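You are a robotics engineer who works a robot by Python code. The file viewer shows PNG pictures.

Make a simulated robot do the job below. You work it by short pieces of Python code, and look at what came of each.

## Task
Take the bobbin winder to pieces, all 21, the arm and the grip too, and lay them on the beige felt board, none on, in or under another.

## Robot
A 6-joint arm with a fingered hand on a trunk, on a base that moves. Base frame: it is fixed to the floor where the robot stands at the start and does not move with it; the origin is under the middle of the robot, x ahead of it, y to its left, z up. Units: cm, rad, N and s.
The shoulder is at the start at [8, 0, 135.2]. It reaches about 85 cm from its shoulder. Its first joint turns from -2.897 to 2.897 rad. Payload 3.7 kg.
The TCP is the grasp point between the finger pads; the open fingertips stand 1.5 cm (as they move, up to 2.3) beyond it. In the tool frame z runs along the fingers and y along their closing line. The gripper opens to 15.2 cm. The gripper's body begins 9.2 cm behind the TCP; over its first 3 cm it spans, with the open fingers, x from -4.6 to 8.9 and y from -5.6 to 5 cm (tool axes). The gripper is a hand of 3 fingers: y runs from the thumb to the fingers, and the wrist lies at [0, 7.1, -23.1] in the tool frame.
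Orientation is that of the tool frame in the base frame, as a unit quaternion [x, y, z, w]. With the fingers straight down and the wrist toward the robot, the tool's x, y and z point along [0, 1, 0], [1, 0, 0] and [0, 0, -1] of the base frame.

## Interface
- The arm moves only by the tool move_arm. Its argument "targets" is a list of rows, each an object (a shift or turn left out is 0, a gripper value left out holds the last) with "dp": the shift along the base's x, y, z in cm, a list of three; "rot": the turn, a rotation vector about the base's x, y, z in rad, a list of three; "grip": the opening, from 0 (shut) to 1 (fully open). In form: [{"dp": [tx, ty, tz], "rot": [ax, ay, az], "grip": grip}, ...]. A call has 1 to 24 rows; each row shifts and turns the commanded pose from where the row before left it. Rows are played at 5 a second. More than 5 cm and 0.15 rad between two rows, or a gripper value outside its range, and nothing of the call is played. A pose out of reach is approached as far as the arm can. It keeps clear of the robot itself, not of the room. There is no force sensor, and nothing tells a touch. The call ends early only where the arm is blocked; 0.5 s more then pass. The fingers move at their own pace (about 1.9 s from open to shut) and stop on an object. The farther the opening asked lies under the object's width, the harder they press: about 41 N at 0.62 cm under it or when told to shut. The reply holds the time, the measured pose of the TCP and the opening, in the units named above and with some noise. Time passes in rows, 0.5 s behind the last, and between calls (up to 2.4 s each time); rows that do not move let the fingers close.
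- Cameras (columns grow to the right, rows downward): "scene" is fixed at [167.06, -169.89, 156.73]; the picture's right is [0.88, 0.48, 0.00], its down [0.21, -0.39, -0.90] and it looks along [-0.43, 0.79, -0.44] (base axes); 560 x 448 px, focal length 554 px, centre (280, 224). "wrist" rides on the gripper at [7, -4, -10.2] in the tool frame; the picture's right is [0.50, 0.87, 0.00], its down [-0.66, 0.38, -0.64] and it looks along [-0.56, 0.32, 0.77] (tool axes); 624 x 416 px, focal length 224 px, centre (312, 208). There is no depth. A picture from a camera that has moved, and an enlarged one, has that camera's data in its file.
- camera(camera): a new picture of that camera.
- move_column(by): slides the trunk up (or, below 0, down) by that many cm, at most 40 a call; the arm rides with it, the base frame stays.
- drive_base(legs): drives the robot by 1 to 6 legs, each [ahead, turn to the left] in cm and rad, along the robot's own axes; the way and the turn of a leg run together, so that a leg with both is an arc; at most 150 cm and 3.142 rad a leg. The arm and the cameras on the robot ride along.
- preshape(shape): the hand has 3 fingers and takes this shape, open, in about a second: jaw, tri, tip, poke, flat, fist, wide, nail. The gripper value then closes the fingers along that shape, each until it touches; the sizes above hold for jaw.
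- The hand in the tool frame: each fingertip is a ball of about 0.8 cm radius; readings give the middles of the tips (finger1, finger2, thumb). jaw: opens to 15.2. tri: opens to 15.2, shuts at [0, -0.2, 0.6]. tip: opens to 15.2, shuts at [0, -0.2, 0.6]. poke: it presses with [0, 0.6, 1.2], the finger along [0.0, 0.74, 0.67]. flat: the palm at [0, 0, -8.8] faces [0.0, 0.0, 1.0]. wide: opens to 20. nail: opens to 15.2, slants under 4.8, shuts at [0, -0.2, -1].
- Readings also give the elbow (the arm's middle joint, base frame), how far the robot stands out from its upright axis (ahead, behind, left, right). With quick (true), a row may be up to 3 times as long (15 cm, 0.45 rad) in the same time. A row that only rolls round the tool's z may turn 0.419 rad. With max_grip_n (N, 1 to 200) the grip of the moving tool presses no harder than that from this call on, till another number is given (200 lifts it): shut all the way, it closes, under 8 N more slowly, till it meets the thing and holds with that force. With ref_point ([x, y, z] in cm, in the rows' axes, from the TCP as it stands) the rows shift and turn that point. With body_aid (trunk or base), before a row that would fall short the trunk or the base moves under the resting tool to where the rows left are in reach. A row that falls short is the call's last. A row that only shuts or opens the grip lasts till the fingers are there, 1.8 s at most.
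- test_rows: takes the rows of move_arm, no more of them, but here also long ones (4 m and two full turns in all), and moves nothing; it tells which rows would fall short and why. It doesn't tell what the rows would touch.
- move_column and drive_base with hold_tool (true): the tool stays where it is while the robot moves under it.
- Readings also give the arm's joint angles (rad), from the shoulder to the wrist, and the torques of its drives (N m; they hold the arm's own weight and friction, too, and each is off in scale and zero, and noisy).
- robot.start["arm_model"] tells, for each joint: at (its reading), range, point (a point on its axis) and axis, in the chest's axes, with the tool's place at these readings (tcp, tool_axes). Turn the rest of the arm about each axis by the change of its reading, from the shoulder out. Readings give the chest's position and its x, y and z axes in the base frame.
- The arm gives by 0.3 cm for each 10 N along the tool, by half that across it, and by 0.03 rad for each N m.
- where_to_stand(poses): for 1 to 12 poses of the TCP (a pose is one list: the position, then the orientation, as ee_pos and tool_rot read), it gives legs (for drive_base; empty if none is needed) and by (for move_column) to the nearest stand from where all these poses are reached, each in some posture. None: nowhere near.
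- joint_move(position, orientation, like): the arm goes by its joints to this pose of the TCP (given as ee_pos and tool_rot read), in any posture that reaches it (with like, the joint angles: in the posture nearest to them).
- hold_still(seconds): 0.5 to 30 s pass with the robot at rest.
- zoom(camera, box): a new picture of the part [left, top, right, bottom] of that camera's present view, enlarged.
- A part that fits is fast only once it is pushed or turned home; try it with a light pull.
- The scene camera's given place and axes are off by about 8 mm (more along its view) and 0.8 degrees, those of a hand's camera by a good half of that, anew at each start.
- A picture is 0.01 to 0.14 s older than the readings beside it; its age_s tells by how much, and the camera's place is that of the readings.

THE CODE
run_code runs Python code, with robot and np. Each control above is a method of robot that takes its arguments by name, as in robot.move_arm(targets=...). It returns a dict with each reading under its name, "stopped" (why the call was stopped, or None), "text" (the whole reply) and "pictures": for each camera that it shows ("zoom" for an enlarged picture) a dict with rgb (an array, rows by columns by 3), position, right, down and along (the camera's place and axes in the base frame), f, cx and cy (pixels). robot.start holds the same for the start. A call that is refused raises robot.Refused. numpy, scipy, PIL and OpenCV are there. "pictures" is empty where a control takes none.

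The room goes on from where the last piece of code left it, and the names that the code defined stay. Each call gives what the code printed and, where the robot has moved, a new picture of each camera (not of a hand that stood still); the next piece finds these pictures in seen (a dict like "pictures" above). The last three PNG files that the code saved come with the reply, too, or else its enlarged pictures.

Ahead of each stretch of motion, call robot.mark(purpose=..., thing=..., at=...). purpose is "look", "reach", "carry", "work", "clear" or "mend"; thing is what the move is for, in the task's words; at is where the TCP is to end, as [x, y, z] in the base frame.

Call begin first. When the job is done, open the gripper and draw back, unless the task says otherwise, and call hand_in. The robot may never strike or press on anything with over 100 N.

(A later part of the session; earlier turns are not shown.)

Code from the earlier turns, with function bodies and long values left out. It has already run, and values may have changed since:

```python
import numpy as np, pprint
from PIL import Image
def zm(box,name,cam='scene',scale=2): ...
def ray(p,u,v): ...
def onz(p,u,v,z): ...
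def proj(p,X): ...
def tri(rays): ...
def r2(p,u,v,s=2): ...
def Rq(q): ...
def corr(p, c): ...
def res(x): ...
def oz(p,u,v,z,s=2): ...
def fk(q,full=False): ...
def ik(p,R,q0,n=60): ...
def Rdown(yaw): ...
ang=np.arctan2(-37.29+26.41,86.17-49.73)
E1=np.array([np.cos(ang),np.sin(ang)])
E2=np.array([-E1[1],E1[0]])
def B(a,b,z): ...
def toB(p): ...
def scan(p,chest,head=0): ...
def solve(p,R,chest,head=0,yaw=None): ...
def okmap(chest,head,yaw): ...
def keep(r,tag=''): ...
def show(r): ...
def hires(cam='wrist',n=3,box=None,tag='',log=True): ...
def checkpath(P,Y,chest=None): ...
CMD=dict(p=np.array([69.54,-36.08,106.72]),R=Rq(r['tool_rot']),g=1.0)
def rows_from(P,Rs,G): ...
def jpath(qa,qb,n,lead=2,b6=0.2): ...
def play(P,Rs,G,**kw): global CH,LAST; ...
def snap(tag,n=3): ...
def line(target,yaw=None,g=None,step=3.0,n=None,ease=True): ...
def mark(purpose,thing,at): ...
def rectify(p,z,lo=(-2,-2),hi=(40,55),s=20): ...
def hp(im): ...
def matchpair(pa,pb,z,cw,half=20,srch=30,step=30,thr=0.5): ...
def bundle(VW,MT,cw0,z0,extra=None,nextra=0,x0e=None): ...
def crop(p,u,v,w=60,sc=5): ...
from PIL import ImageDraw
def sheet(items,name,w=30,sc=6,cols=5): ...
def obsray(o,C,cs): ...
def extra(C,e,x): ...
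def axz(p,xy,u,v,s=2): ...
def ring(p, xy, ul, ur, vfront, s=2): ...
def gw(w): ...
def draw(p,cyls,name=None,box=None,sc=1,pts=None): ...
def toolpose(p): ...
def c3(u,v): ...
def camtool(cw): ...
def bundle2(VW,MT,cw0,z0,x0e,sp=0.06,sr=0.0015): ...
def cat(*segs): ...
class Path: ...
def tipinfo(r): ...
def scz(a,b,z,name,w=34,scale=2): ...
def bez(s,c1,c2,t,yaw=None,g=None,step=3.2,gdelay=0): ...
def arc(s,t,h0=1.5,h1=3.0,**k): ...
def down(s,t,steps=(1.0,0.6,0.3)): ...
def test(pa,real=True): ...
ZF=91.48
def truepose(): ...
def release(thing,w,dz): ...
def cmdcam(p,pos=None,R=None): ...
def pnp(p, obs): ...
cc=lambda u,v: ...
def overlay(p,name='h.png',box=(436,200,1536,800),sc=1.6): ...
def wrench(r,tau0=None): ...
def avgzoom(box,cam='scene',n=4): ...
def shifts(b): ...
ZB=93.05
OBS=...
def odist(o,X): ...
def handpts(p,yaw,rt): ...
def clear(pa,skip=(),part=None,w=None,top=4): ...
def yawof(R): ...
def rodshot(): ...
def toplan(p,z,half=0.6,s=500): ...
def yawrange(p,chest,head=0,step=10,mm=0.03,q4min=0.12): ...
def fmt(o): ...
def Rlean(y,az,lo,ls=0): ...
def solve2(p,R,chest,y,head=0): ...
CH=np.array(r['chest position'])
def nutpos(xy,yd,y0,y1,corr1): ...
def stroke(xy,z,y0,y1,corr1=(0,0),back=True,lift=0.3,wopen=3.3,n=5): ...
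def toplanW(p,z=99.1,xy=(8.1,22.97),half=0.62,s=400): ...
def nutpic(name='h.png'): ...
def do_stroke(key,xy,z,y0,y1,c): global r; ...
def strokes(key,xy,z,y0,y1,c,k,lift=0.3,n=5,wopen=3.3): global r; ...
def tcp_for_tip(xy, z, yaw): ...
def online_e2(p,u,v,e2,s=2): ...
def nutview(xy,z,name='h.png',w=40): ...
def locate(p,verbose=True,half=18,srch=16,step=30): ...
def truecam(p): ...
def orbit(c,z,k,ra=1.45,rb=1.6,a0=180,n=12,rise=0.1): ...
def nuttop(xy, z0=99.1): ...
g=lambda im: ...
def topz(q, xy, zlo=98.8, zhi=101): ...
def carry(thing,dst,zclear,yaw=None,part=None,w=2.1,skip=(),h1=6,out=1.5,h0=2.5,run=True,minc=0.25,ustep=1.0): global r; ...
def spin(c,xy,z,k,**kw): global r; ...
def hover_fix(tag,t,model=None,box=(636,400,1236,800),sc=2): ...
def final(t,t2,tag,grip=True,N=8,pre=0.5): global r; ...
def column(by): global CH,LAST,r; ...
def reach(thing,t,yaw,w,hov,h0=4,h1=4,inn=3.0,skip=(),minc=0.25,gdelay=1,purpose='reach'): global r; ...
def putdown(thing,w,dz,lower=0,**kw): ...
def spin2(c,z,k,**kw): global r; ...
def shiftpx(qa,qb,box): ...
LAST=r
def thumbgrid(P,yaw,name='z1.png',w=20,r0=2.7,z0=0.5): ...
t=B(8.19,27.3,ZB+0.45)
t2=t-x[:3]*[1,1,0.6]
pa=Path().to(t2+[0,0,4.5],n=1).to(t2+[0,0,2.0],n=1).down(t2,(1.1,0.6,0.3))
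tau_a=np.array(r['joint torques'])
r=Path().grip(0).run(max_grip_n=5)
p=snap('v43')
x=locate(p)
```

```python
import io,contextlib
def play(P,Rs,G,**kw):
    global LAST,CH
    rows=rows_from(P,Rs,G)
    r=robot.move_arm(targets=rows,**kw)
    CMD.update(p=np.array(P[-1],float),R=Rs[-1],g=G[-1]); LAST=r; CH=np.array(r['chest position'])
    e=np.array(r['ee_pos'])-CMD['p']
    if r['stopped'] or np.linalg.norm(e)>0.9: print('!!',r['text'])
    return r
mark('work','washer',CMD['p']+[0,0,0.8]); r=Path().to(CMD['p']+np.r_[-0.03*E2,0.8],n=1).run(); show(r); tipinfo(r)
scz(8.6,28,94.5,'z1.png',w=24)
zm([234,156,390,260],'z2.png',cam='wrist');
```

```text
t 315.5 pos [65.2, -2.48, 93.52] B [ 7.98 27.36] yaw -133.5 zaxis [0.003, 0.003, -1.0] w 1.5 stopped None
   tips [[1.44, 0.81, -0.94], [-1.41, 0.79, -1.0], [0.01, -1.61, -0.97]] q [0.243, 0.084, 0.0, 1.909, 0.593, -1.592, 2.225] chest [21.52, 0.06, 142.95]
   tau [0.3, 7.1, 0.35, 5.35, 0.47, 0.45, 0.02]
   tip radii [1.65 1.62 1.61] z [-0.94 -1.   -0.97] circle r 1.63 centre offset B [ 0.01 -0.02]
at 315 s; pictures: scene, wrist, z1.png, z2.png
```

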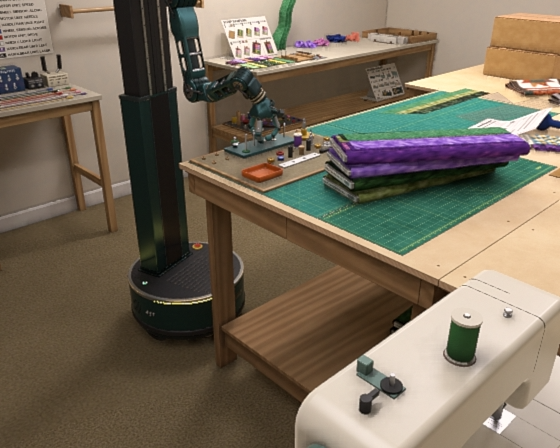

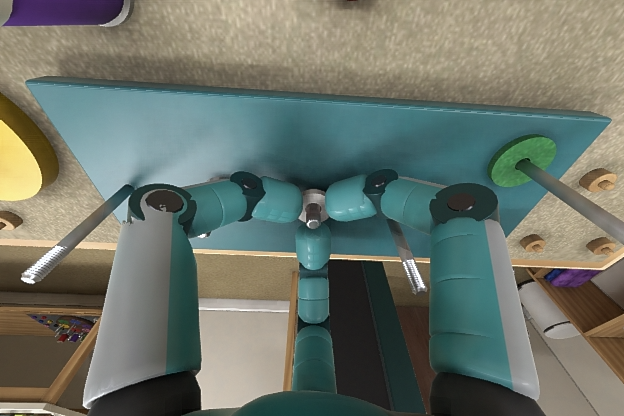

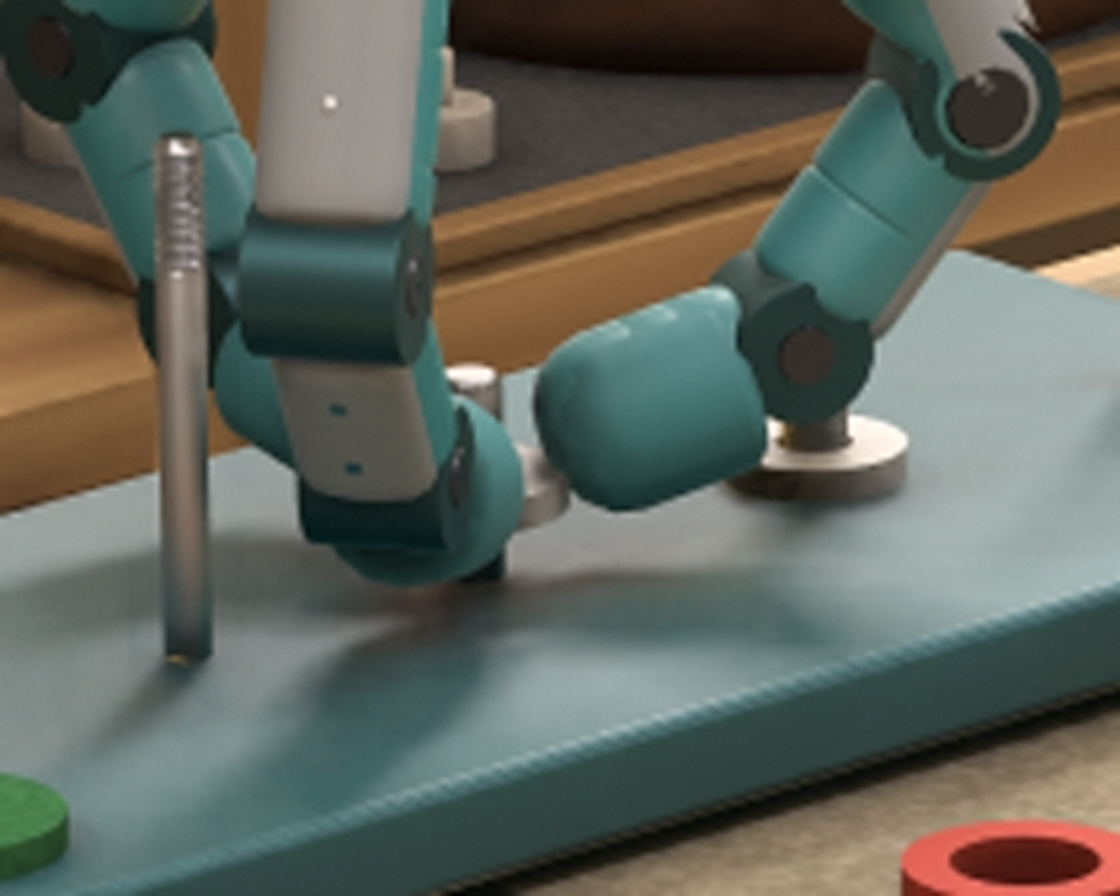

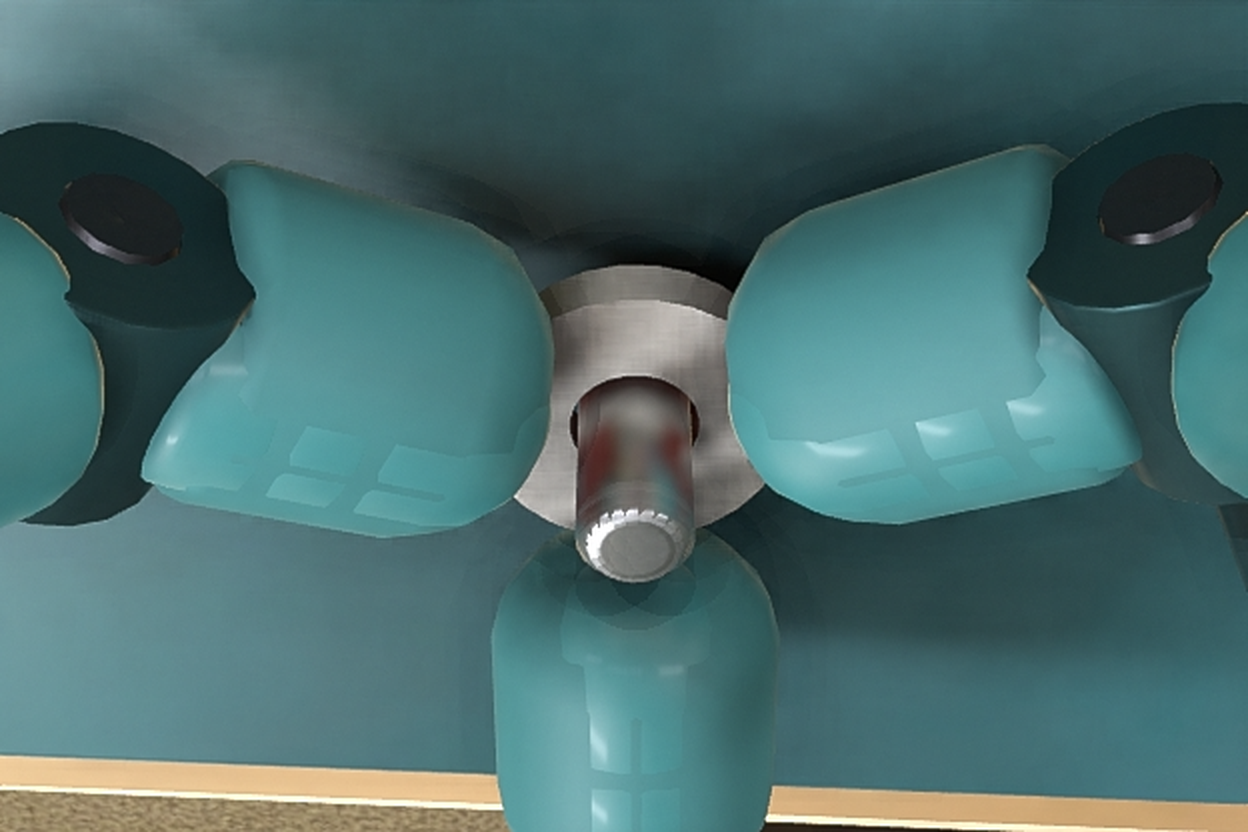

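```python
handpts_jaw=handpts
def handpts(p,yaw,rt):
    pb=np.r_[toB(p),p[2]]; out=[]
    prof=[(rt+0.05,1.05,0.97),(rt+0.6,1.2,1.0),(rt+1.2,1.4,1.02),(rt+2.35,1.7,0.98),(rt+3.1,3.2,1.05),(min(7.2,6.0+0.63*(rt-1.63)),4.7,1.2)]
    for az in(yaw-ang+np.pi,yaw-ang+np.pi/3,yaw-ang-np.pi/3):
        for rr,z,s in prof: out.append([pb[0]+rr*np.cos(az),pb[1]+rr*np.sin(az),pb[2]+z,s])
    return np.array(out)
parts=[('washS',1.1,2.15),('washW',1.1,2.15),('felt2',1.45,2.5),('discA',1.6,2.65),('discB',1.6,2.65),('felt1',1.45,2.5)]
near={k:v for k,v in OBS.items() if k in('base','tray','pegs','bridgep','p1p','tyrep','capp','n3p','grip','pin','post','rod1')}
def gap(a,b,rad,objs):
    H=np.array([[a,b,ZF+0.05,0]]); return min(min(odist(o,H)[0] for o in objs)-rad, a-1.1-rad, b-1.1-rad)
A_=np.arange(11,23.6,0.5); B_=np.arange(3,24.1,0.5); YS=np.radians(np.arange(-185,-114,10))
objs=[o for L in near.values() for o in L]
tab={}
for nm,rad,rt in parts[0:1]+parts[2:4]:
    L=[]
    for a in A_:
        for b in B_:
            g=gap(a,b,rad,objs)
            if g<0.9: continue
            for y in YS:
                if b>15 and y<np.radians(-178): continue
                H=handpts(B(a,b,ZF+0.05),y,rt); c=min((odist(o,H)-H[:,3]).min() for o in objs)
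                if c>0.45: L.append((a,b,y,g,c,H))
    tab[rad]=L; print(rad,len(L))
rng=np.random.default_rng(0)
def score(sel):
    m=[]
    for i,(a,b,y,g,c,H) in enumerate(sel):
        m+=[g-0.4,c]
        for j in range(i):
            m.append(np.hypot(a-sel[j][0],b-sel[j][1])-parts[i][1]-parts[j][1]-0.4)
            m.append((odist(('c',sel[j][0],sel[j][1],parts[j][1],ZF+0.42),H)-H[:,3]).min())
    m=np.array(m); return -np.log(np.exp(-6*m).sum())/6, m.min()
best=None
for trial in range(12):
    sel=[tab[p_[1]][rng.integers(len(tab[p_[1]]))] for p_ in parts]; s=score(sel)
    for it in range(2500):
        i=rng.integers(6); L=tab[parts[i][1]]; new=list(sel); new[i]=L[rng.integers(len(L))]; s2=score(new)
        if s2[0]>s[0]-0.15*(1-it/2000)*rng.random()*(it<2000): sel,s=new,s2
    print(round(s[1],2),[(float(x[0]),float(x[1]),int(round(np.degrees(x[2])))) for x in sel])
    if best is None or s[0]>best[0][0]: best=(s,sel)
```

```text
1.1 1364
1.45 1193
1.6 1036
0.51 [(17.5, 12.0, -115), (19.5, 3.5, -115), (21.0, 14.0, -165), (15.5, 4.5, -165), (20.0, 8.0, -135), (11.5, 6.0, -155)]
0.46 [(17.0, 3.5, -125), (14.0, 8.5, -175), (16.0, 12.0, -125), (12.5, 4.5, -165), (21.0, 14.0, -165), (19.5, 6.5, -125)]
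0.4 [(21.0, 14.5, -175), (13.0, 3.5, -185), (17.5, 8.0, -145), (20.5, 4.0, -125), (13.0, 7.0, -125), (16.5, 12.5, -115)]
0.43 [(17.5, 9.0, -125), (16.5, 3.5, -185), (20.5, 12.0, -145), (19.5, 6.0, -135), (13.5, 9.5, -165), (12.5, 5.0, -155)]
0.53 [(21.5, 13.5, -155), (15.5, 3.5, -165), (18.5, 10.5, -115), (14.5, 10.5, -145), (19.5, 6.0, -145), (12.0, 5.5, -165)]
0.37 [(19.0, 10.0, -145), (21.0, 13.5, -155), (20.0, 4.0, -135), (16.0, 4.5, -155), (11.5, 6.0, -145), (15.5, 11.5, -135)]
0.36 [(13.5, 3.5, -175), (13.5, 9.0, -175), (21.0, 14.0, -165), (17.5, 8.0, -115), (17.0, 13.0, -115), (20.5, 3.5, -125)]
0.36 [(18.0, 7.5, -125), (14.5, 9.0, -165), (18.5, 14.5, -185), (20.0, 11.0, -135), (12.5, 4.5, -165), (19.0, 3.5, -135)]
0.55 [(16.5, 8.0, -175), (21.0, 3.5, -125), (11.5, 6.5, -135), (16.5, 12.5, -115), (21.0, 14.5, -175), (17.5, 3.5, -145)]
0.14 [(13.5, 10.0, -155), (21.5, 15.0, -175), (17.0, 4.0, -145), (12.5, 5.0, -165), (19.0, 8.0, -135), (17.0, 13.0, -115)]
0.48 [(12.0, 7.5, -125), (18.0, 11.5, -135), (18.0, 3.5, -115), (13.0, 4.0, -165), (19.5, 7.5, -135), (21.5, 14.0, -155)]
0.51 [(20.5, 3.5, -125), (15.5, 3.5, -125), (12.0, 5.0, -165), (16.5, 12.5, -115), (16.5, 7.5, -145), (21.0, 14.0, -165)]
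at 315 s; pictures: none, as the robot has not moved
```

```python
from scipy.optimize import minimize
ypick=np.radians([-134,-134,-163,-163,-163,-150])
def layout_m(v,parts,objs):
    m=[]; V=v.reshape(-1,3)
    for i,(a,b,y) in enumerate(V):
        H=handpts(B(a,b,ZF+0.05),y,parts[i][2])
        m+=[gap(a,b,parts[i][1],objs)-0.4,min((odist(o,H)-H[:,3]).min() for o in objs)]
        for j in range(i):
            m.append(np.hypot(a-V[j][0],b-V[j][1])-parts[i][1]-parts[j][1]-0.5)
            m.append((odist(('c',V[j][0],V[j][1],parts[j][1],ZF+0.42),H)-H[:,3]).min()+0.1)
    return np.array(m)
def cost(v,parts,objs,yp):
    m=layout_m(v,parts,objs); Y=v.reshape(-1,3)[:,2]
    return np.log(np.exp(-8*m).sum())/8+0.03*((Y-yp)**2).sum()+5*(np.clip(Y-np.radians(-120),0,None)**2).sum()+5*(np.clip(np.radians(-182)-Y,0,None)**2).sum()
starts=[[(17.5,12,-115),(19.5,3.5,-115),(21,14,-165),(15.5,4.5,-165),(20,8,-135),(11.5,6,-155)],
[(21.5,13.5,-155),(15.5,3.5,-165),(18.5,10.5,-115),(14.5,10.5,-145),(19.5,6,-145),(12,5.5,-165)],
[(16.5,8,-175),(21,3.5,-125),(11.5,6.5,-135),(16.5,12.5,-115),(21,14.5,-175),(17.5,3.5,-145)],
[(20.5,3.5,-125),(15.5,3.5,-125),(12,5,-165),(16.5,12.5,-115),(16.5,7.5,-145),(21,14,-165)],
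[(20.5,3.5,-135),(20,8.5,-135),(20.5,14,-170),(16.5,10,-150),(16,4,-160),(12.2,6.3,-150)],
[(19,19,-175),(20.5,4,-135),(20,13,-165),(18,8.5,-150),(15.5,4,-160),(13,8.5,-150)]]
res_=[]
for s0 in starts:
    v=np.array([(a,b,np.radians(y)) for a,b,y in s0],float).ravel()
    o=minimize(cost,v,args=(parts,objs,ypick),method='BFGS',options=dict(maxiter=60,eps=1e-3))
    V=o.x.reshape(-1,3); res_.append((o.fun,V)); print(round(o.fun,2),round(layout_m(o.x,parts,objs).min(),2),[(round(a,1),round(b,1),round(np.degrees(y))) for a,b,y in V.tolist()])
```

```text
-0.6 0.73 [(16.5, 11.7, -122), (19.7, 3.5, -134), (20.1, 14.4, -178), (15.8, 5.1, -158), (19.7, 8.6, -137), (11.3, 6.3, -142)]
-0.48 0.64 [(21.7, 14.2, -160), (15.8, 3.5, -155), (18.3, 10.6, -120), (13.7, 10.5, -151), (19.4, 6.1, -140), (12.2, 5.4, -158)]
-0.58 0.78 [(15.9, 7.9, -165), (20.8, 3.6, -127), (11.7, 6.5, -133), (16.6, 12.1, -120), (20.9, 14.1, -168), (16.8, 3.9, -136)]
-0.58 0.78 [(20.8, 3.5, -126), (15.6, 3.6, -119), (12.0, 5.9, -151), (16.7, 12.2, -120), (17.6, 7.6, -157), (21.0, 14.1, -168)]
-0.57 0.75 [(20.3, 3.6, -128), (19.6, 9.4, -135), (21.5, 13.9, -159), (15.7, 10.8, -142), (16.2, 5.0, -172), (11.1, 6.3, -128)]
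0.74 -0.71 [(18.9, 19.0, -175), (20.5, 4.0, -134), (20.0, 13.0, -162), (18.0, 8.5, -167), (15.5, 4.0, -164), (13.0, 8.5, -150)]
at 315 s; pictures: none, as the robot has not moved
```

```python
SL=res_[4][1].copy(); print(SL)
del OBS['washS']
def carry_thin(thing,slot,zclear,rad,skip,c1,c2,step=2.3,run=True,zs=0.3):
    global r,p
    a,b,y=slot; dst=B(a,b,ZF+0.15)-np.r_[0.25*E1+0.15*E2,-zs]
    pa=Path().to(np.r_[CMD['p'][:2],zclear],step=0.85)
    pa.bez(pa.p+np.r_[c1[0]*E1+c1[1]*E2,c1[2]],dst+np.r_[c2[0]*E1+c2[1]*E2,c2[2]],dst+[0,0,1.9],yaw=y,step=step).down(dst)
    m=checkpath(pa.P,[yawof(R) for R in pa.R]); print('   min margin',None if None in m else min(m),'rows',len(pa.P))
    c=clear(pa,skip=skip,part=[(0,0,rad,-0.1)],w=2*(rad+0.6-0.8),top=5)
    tt=robot.test_rows(targets=rows_from(pa.P,pa.R,pa.G)[:24])['text'].split('\n')[0]; print('   ',tt)
    if run and c>0.4 and tt.startswith('every'):
        mark('carry',thing,dst); r=pa.run(); show(r); tipinfo(r)
        p=snap('pl'); x=locate(p); print('   at',toB(p['true']),p['true'][2]-ZF); return True
    print('NOT RUN'); print(np.round([np.r_[toB(q),q[2]] for q in pa.P],1).tolist()); return False
ok=carry_thin('washer',SL[0],97.6,1.1,('pinS',),(12,0,1.5),(1,9,6.5))
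if ok: scz(20.3,3.6,92.5,'z1.png',w=36); zm([234,156,390,260],'z2.png',cam='wrist')
```

```text
[[20.29  3.62 -2.23]
 [19.57  9.36 -2.36]
 [21.5  13.9  -2.77]
 [15.66 10.81 -2.48]
 [16.2   4.99 -3.01]
 [11.1   6.31 -2.24]]
   min margin 0.27 rows 22
   clearance [('frame', (0.54, 21)), ('rod1', (0.91, 0)), ('pinW', (1.15, 0)), ('base', (1.21, 0)), ('tray', (1.65, 21))]
    every row is in reach
t 320.4 pos [69.96, -28.5, 91.65] B [19.98  3.79] yaw -127.3 zaxis [-0.001, -0.002, -1.0] w 1.46 stopped None
   tips [[1.43, 0.81, -1.05], [-1.34, 0.8, -0.91], [0.01, -1.61, -0.97]] q [0.757, 0.649, 0.0, 0.93, 0.695, -1.646, 1.496] chest [21.56, 0.02, 142.95]
   tau [0.5, 13.08, 0.34, 5.53, 0.6, -0.05, 0.11]
   tip radii [1.64 1.56 1.61] z [-1.05 -0.91 -0.97] circle r 1.60 centre offset B [ 0.05 -0.01]
   locate pl n 76 shift B [ 0.16  0.2  -0.33] rot [-0.1   0.04  0.14] rms 0.13
   at [20.2   3.68] 0.12423483253907364
at 320 s; pictures: scene, wrist, z1.png, z2.png
```

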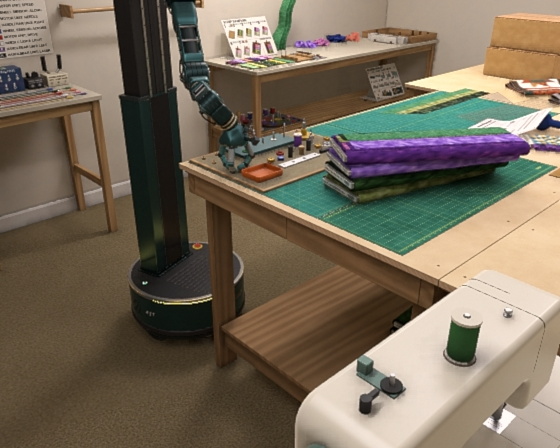

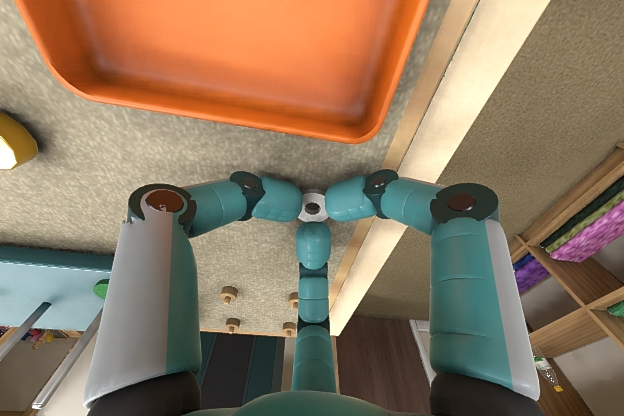

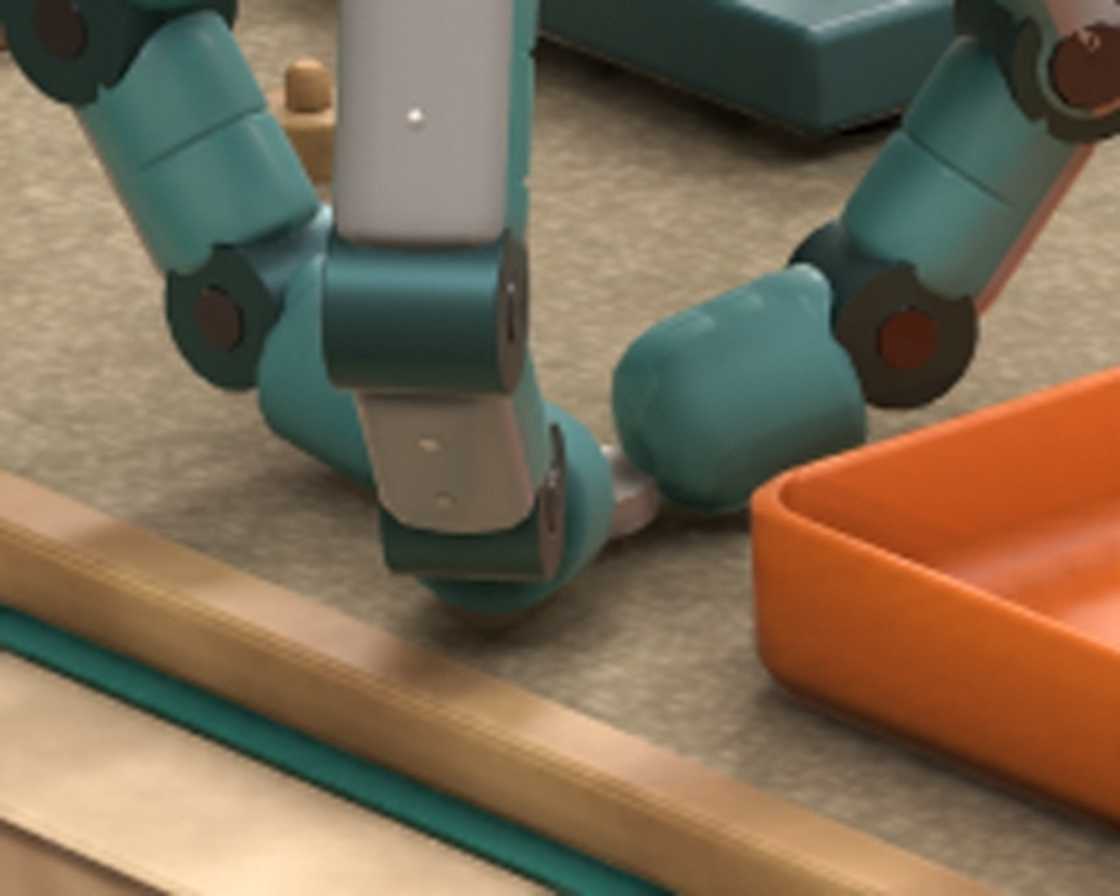

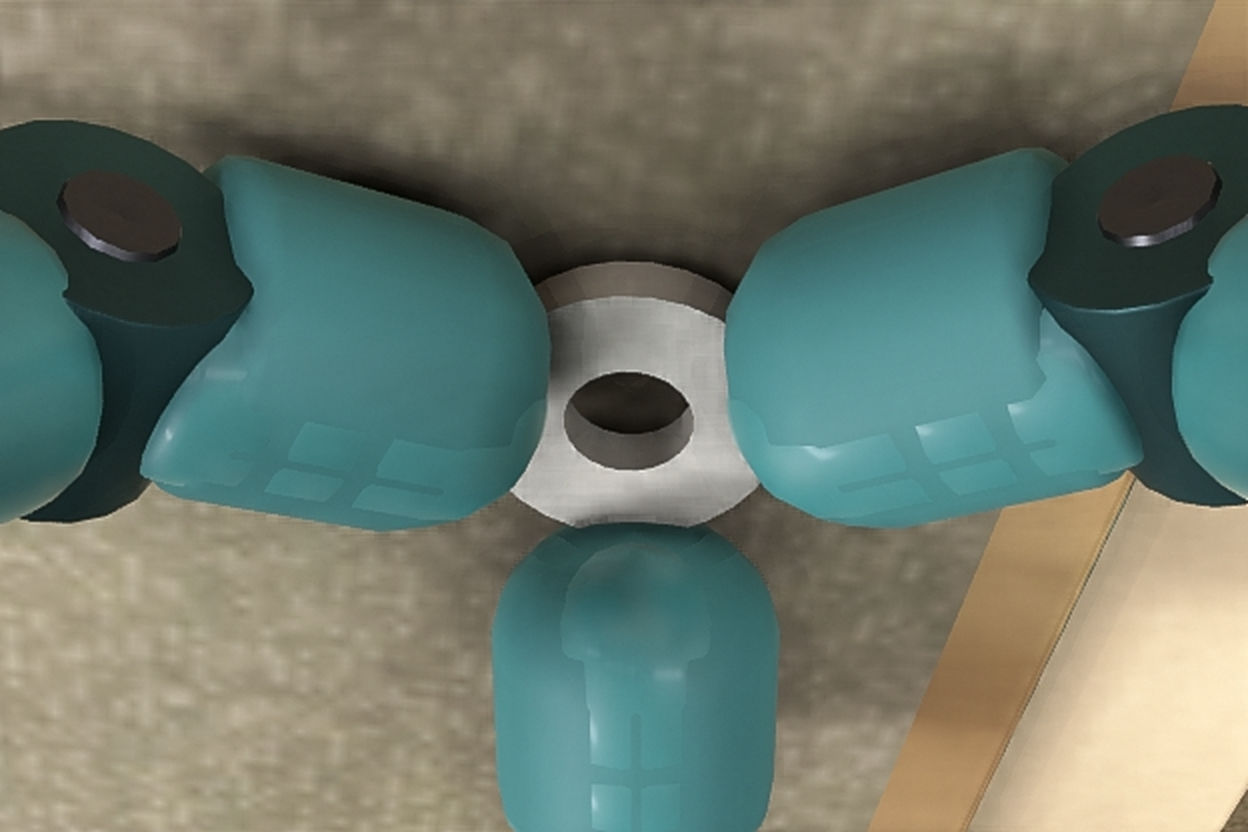

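```python
r=putdown('washer',2.8,2.4,lower=0.12); OBS['washSp']=[('c',20.2,3.7,1.1,ZF+0.42)]
SH=np.r_[0.22*E1+0.18*E2,-0.33]
t=B(8.23,32.72,ZB)
if reach('washer',t,np.radians(-136),3.3,5.0,h0=9,h1=6,inn=5,minc=0.6):
    p=snap('v44'); x=locate(p)
    draw(truecam(p),[(8.23,32.72,93.45,1.1),(8.23,32.72,96.45,0.35)],'h.png',box=(636,400,1236,800),sc=2)
scz(20.3,3.6,92.5,'z1.png',w=36);
```

```text
min margin 0.09 rows 12
   clearance [('rod2', (1.39, 11)), ('tray', (2.24, 0)), ('pinW', (2.49, 11)), ('washSp', (2.5, 0))]
    every row is in reach
t 325.2 pos [66.79, 2.8, 97.93] B [ 7.99 32.87] yaw -135.9 zaxis [0.003, 0.001, -1.0] w 3.08 stopped None
   tips [[2.07, 1.22, -0.98], [-2.12, 1.18, -0.91], [0.04, -2.56, -0.99]] q [0.068, 0.147, 0.0, 2.002, 0.501, -1.628, 2.468] chest [21.53, 0.06, 142.95]
   tau [0.07, 7.35, 0.55, 5.53, 0.29, 0.33, 0.09]
   locate v44 n 37 shift B [ 0.29  0.23 -0.39] rot [ 0.04 -0.   -0.09] rms 0.17
at 325 s; pictures: scene, wrist, h.png, z1.png
```

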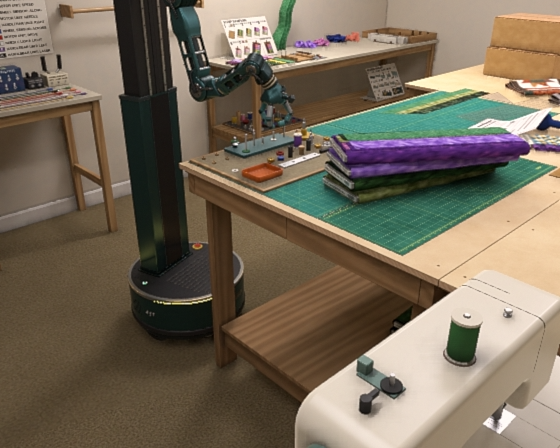

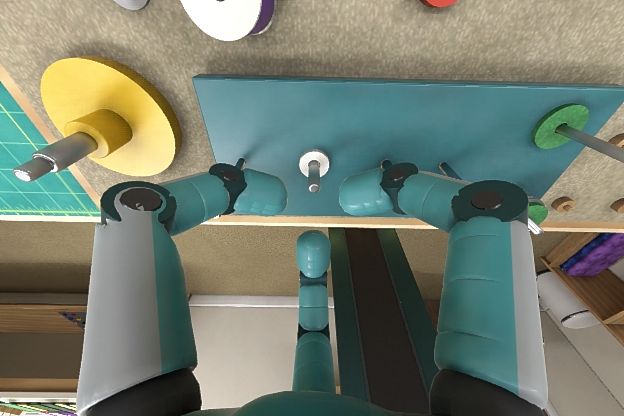

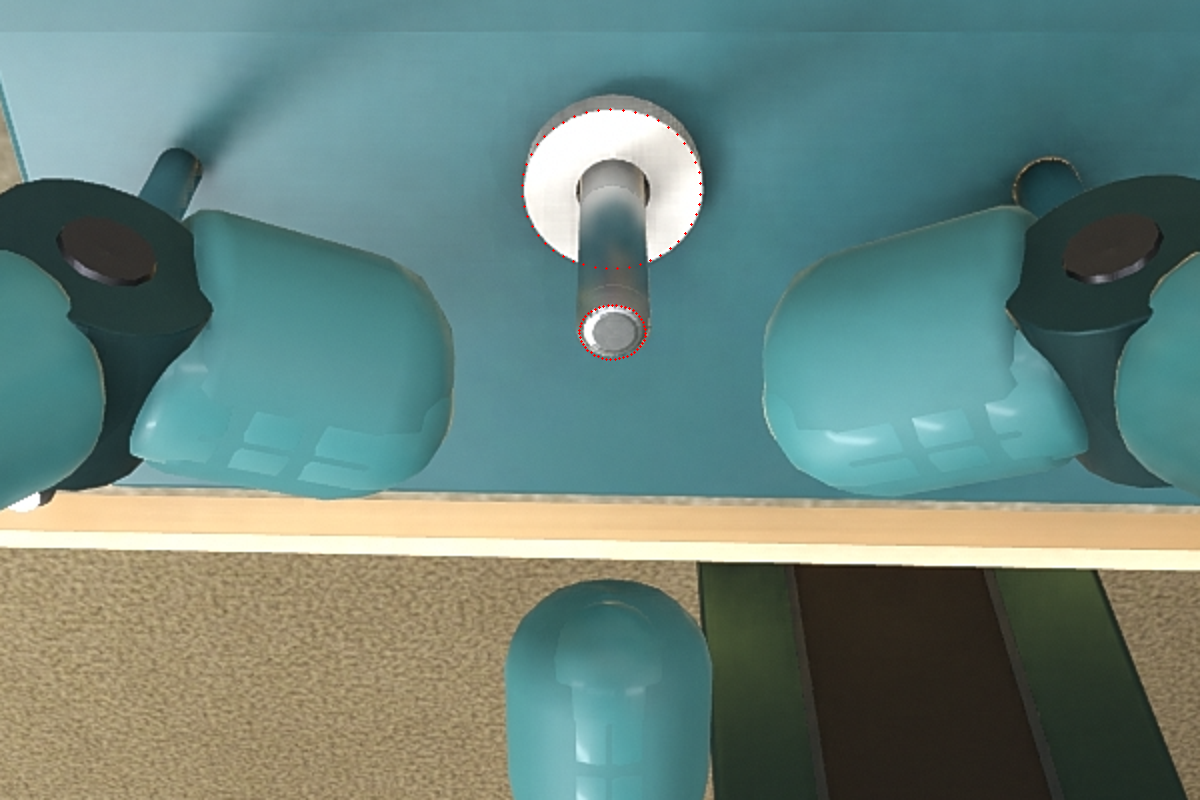

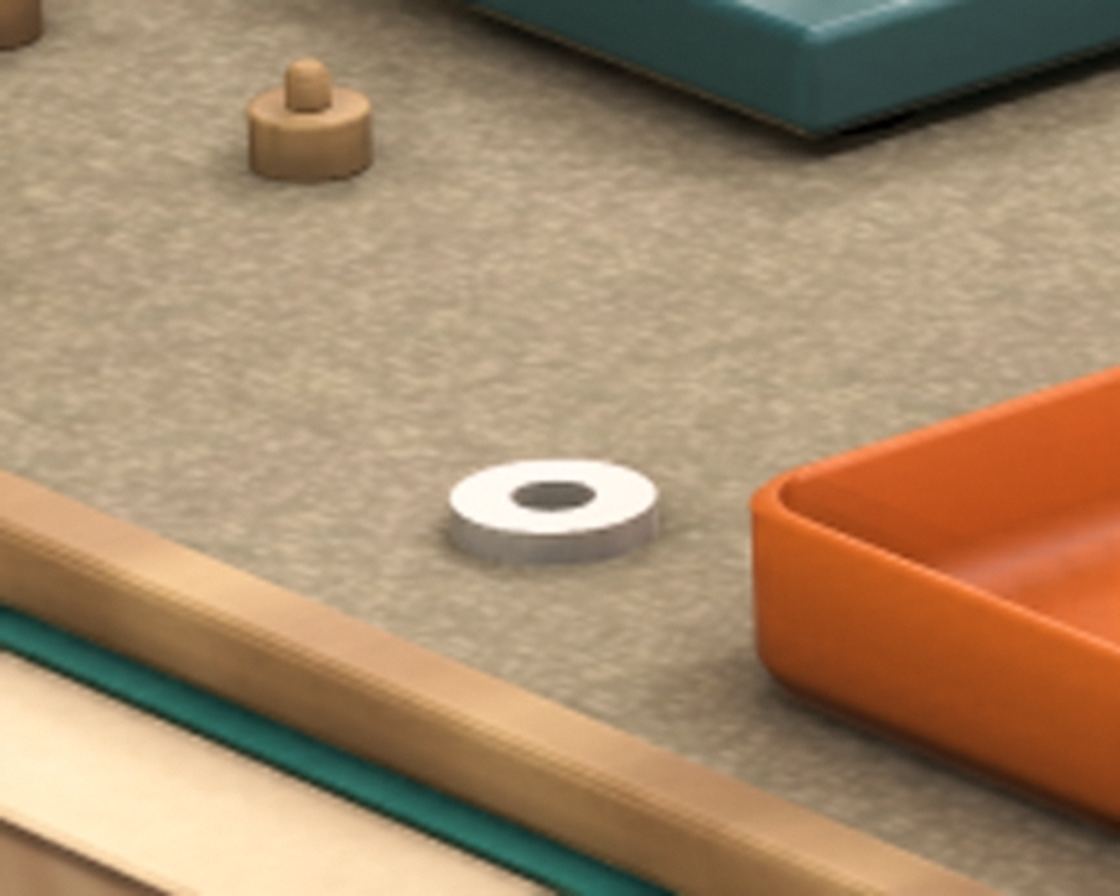

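```python
def pick_thin(thing,a,b,zt,x,hov_steps,N=5,pre=0.35):
    global r,p
    t=B(a,b,zt); t2=t-x[:3]+[0,0,pre+0.08]
    pa=Path()
    for h in hov_steps: pa.to(t2+[0,0,h],n=1)
    r=pa.to(t2,n=1).run()
    p=snap('pk'); x=locate(p); print('   pre',toB(p['true']),p['true'][2],'ee z',r['ee_pos'][2])
    t3=t-x[:3]
    r=Path().to(t3,n=1).grip(0).run(max_grip_n=N); show(r); tipinfo(r)
    p=snap('pk2'); x=locate(p); print('   grasp',toB(p['true']),p['true'][2])
pick_thin('washer',8.23,32.72,ZB-0.17,x,(2.6,1.1,0.35))
mark('work','washer',CMD['p']+[0,0,0.8]); r=Path().up(0.8,n=1).run(); show(r); tipinfo(r)
scz(8.6,33,94.5,'z1.png',w=24)
zm([234,156,390,260],'z2.png',cam='wrist');
```

```text
locate pk n 25 shift B [ 0.33  0.21 -0.29] rot [-0.03  0.02 -0.1 ] rms 0.15
   pre [ 8.27 32.7 ] 93.4150978713508 ee z 93.36
t 328.5 pos [66.75, 2.72, 92.68] B [ 7.97 32.78] yaw -135.9 zaxis [0.0, -0.0, -1.0] w 1.49 stopped None
   tips [[1.48, 0.86, -0.96], [-1.29, 0.78, -0.86], [-0.05, -1.72, -1.0]] q [0.066, 0.091, 0.0, 1.868, 0.501, -1.463, 2.377] chest [21.52, 0.04, 142.95]
   tau [0.65, 6.85, 0.5, 5.6, 0.53, 0.48, 0.03]
   tip radii [1.71 1.51 1.72] z [-0.96 -0.86 -1.  ] circle r 1.65 centre offset B [0.14 0.01]
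   locate pk2 n 24 shift B [ 0.25  0.22 -0.28] rot [-0.03  0.03 -0.12] rms 0.24
   grasp [ 8.15 32.73] 92.89025088267272
t 329.1 pos [66.74, 2.63, 93.43] B [ 7.99 32.69] yaw -135.7 zaxis [-0.002, 0.001, -1.0] w 1.49 stopped None
   tips [[1.48, 0.86, -0.96], [-1.29, 0.78, -0.86], [-0.05, -1.72, -1.0]] q [0.068, 0.098, 0.0, 1.883, 0.501, -1.485, 2.388] chest [21.5, 0.04, 142.95]
   tau [0.7, 8.84, 0.46, 6.27, 0.46, 0.66, 0.02]
   tip radii [1.71 1.51 1.72] z [-0.96 -0.86 -1.  ] circle r 1.65 centre offset B [0.14 0.01]
at 329 s; pictures: scene, wrist, z1.png, z2.png
```

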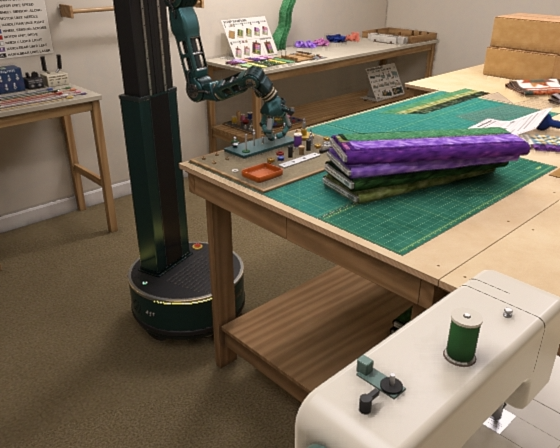

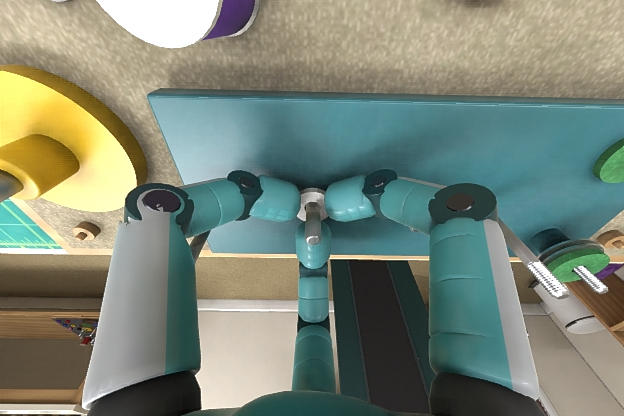

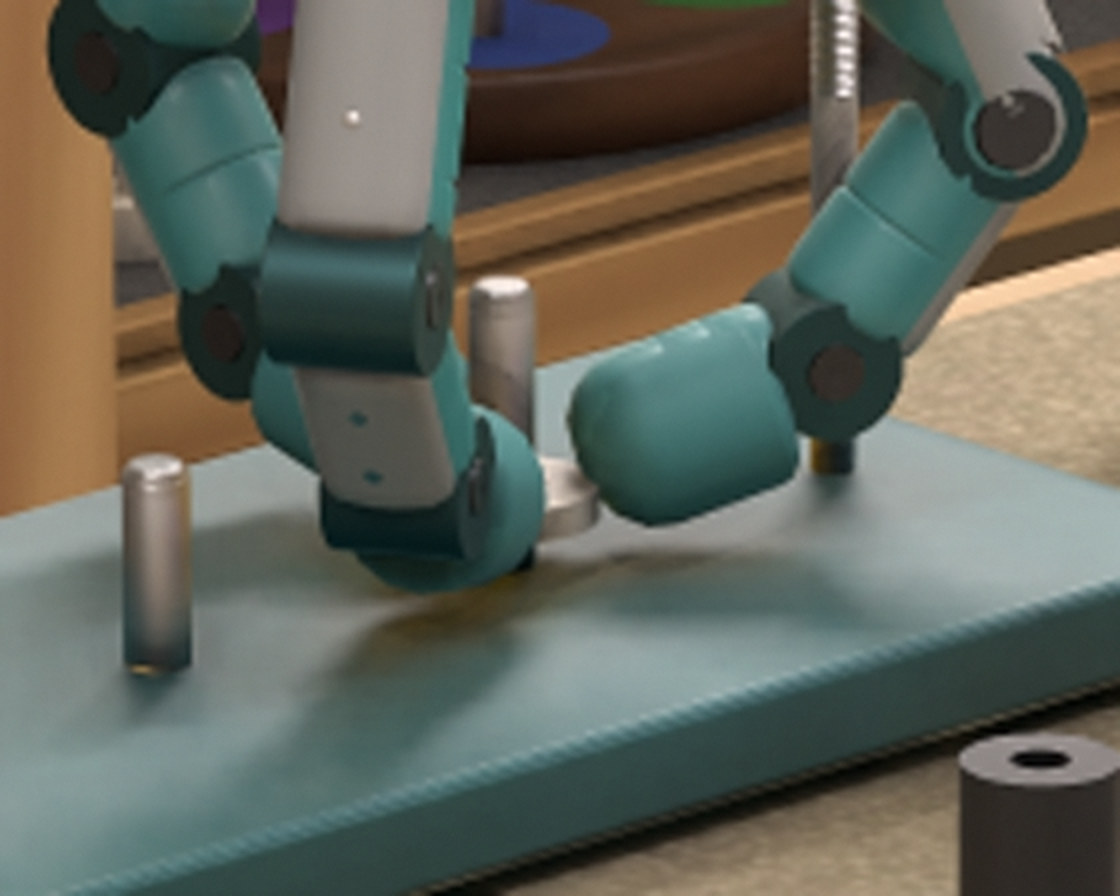

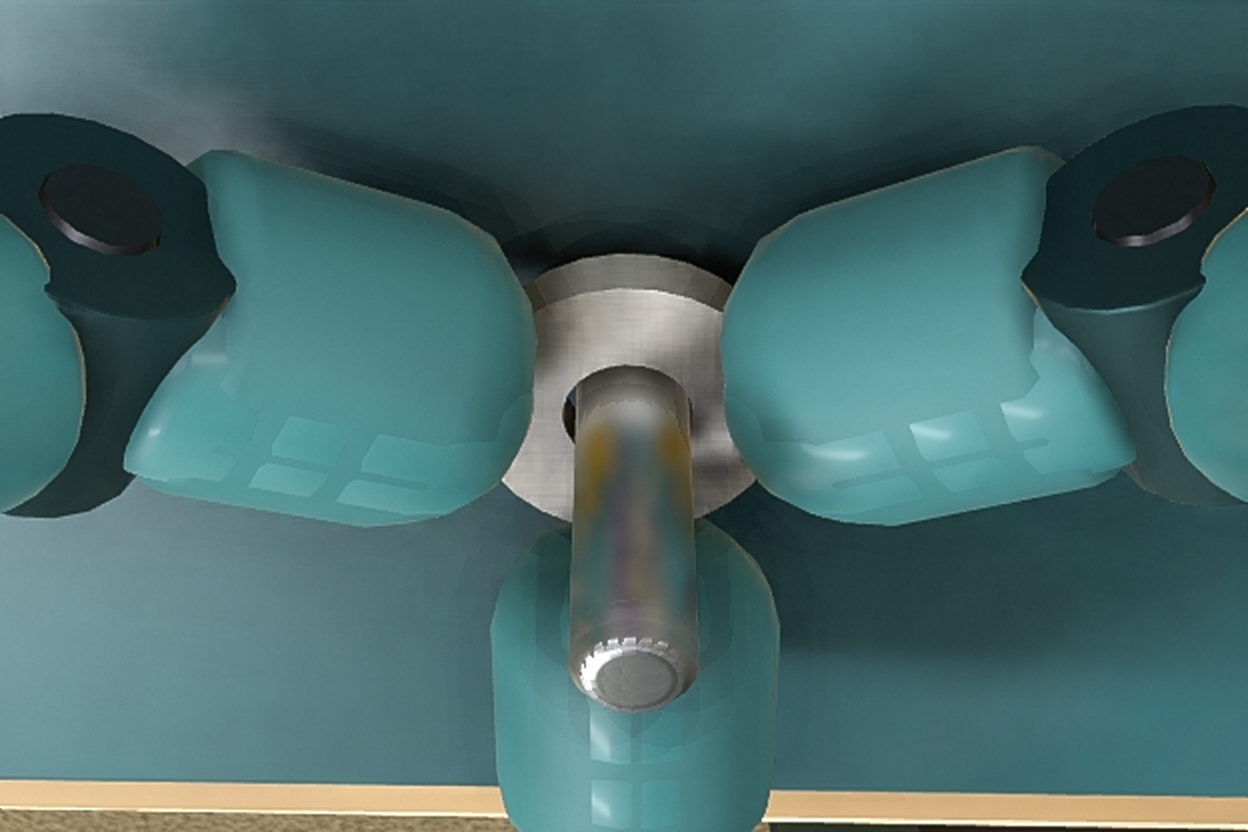

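```python
tau_b=np.array([0.65,6.85,0.5,5.6,0.53,0.48,0.03]); print(wrench(r,tau_b))
r=Path().to(CMD['p']+np.r_[-0.05*E2,0.6],n=1).up(0.8,n=1).run(); show(r); tipinfo(r); print(wrench(r,tau_b))
scz(8.6,33,95.5,'z1.png',w=24)
zm([234,156,390,260],'z2.png',cam='wrist');
```

```text
[ 1.97 -0.18  2.02]
t 329.8 pos [66.77, 2.74, 94.74] B [ 7.99 32.81] yaw -135.7 zaxis [0.0, -0.0, -1.0] w 1.5 stopped None
   tips [[1.48, 0.86, -0.96], [-1.29, 0.78, -0.86], [-0.05, -1.72, -1.0]] q [0.068, 0.11, 0.0, 1.923, 0.499, -1.527, 2.412] chest [21.49, 0.03, 142.95]
   tau [0.62, 8.95, 0.55, 5.91, 0.45, 0.64, 0.01]
   tip radii [1.71 1.51 1.72] z [-0.96 -0.86 -1.  ] circle r 1.65 centre offset B [0.14 0.01]
[2.87 0.06 0.91]
at 330 s; pictures: scene, wrist, z1.png, z2.png
```

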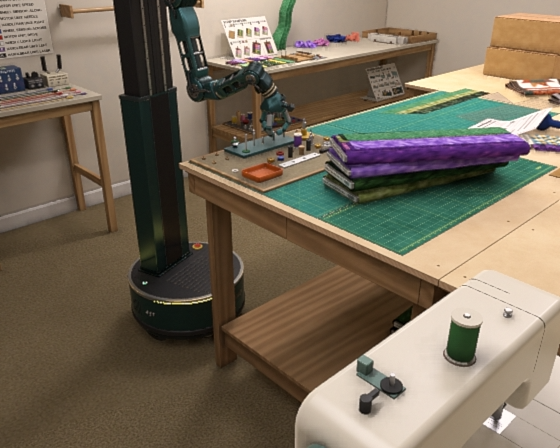

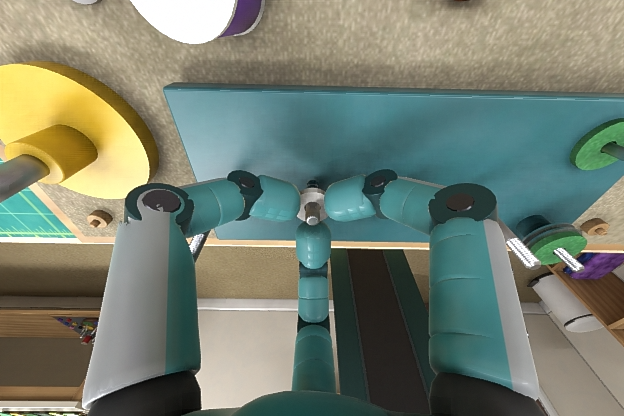

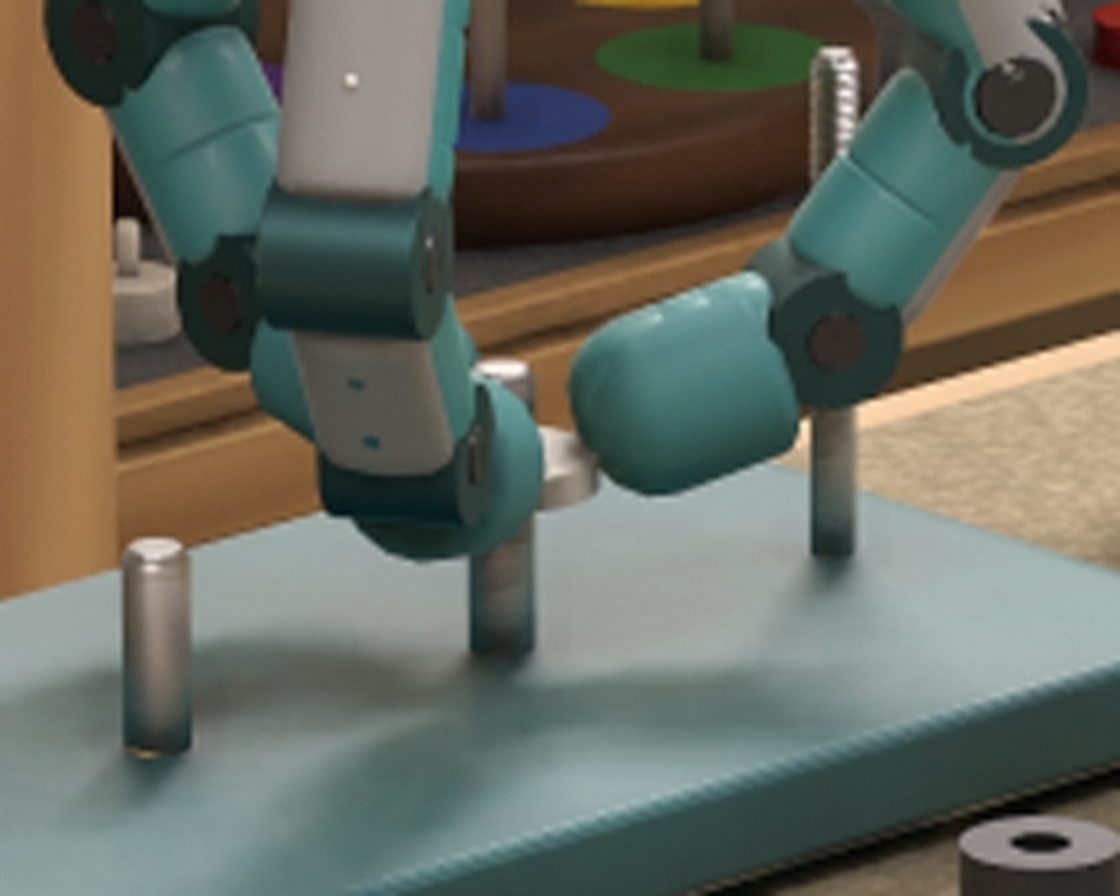

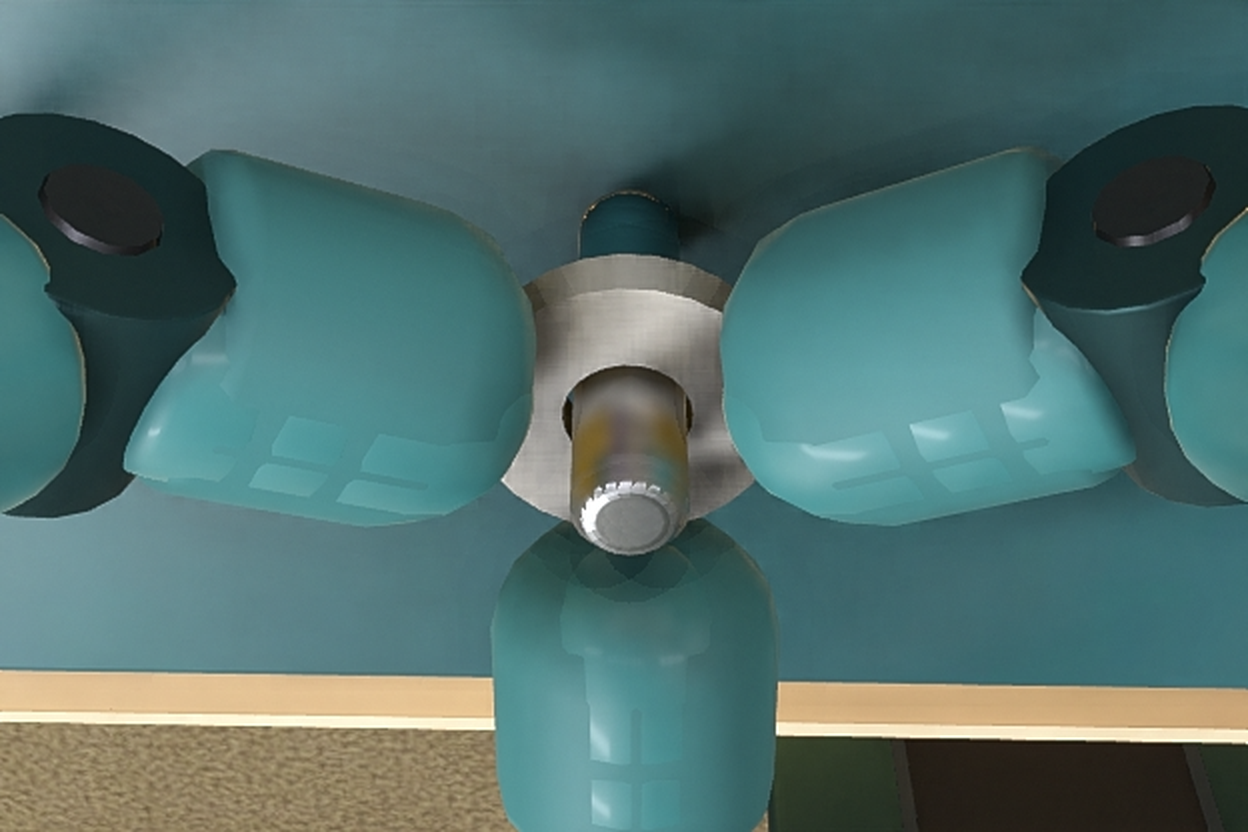

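```python
del OBS['washW']
ok=carry_thin('washer',SL[1],97.9,1.1,('pinW',),(9,-3,2.5),(0.5,9,7),zs=0.25)
if ok: scz(19.6,9.4,92.5,'z1.png',w=36)
```

```text
min margin 0.32 rows 19
   clearance [('rod2', (1.09, 0)), ('washSp', (1.14, 18)), ('pin', (1.43, 12)), ('pinS', (1.58, 0)), ('tray', (1.75, 18))]
    every row is in reach
t 334.1 pos [71.07, -22.82, 91.19] B [19.42  9.55] yaw -134.9 zaxis [-0.003, -0.001, -1.0] w 1.52 stopped None
   tips [[1.48, 0.86, -0.96], [-1.29, 0.78, -0.86], [-0.05, -1.72, -1.0]] q [0.651, 0.501, 0.0, 1.192, 0.689, -1.58, 1.751] chest [21.55, 0.03, 142.95]
   tau [0.99, 12.94, 0.44, 5.19, 0.58, 0.23, 0.05]
   tip radii [1.71 1.51 1.72] z [-0.96 -0.86 -1.  ] circle r 1.65 centre offset B [0.14 0.01]
   locate pl n 14 shift B [ 0.3   0.24 -0.5 ] rot [-0.08  0.12  0.03] rms 0.18
   at [19.63  9.45] -0.1002952194526614
at 334 s; pictures: scene, wrist, z1.png
```

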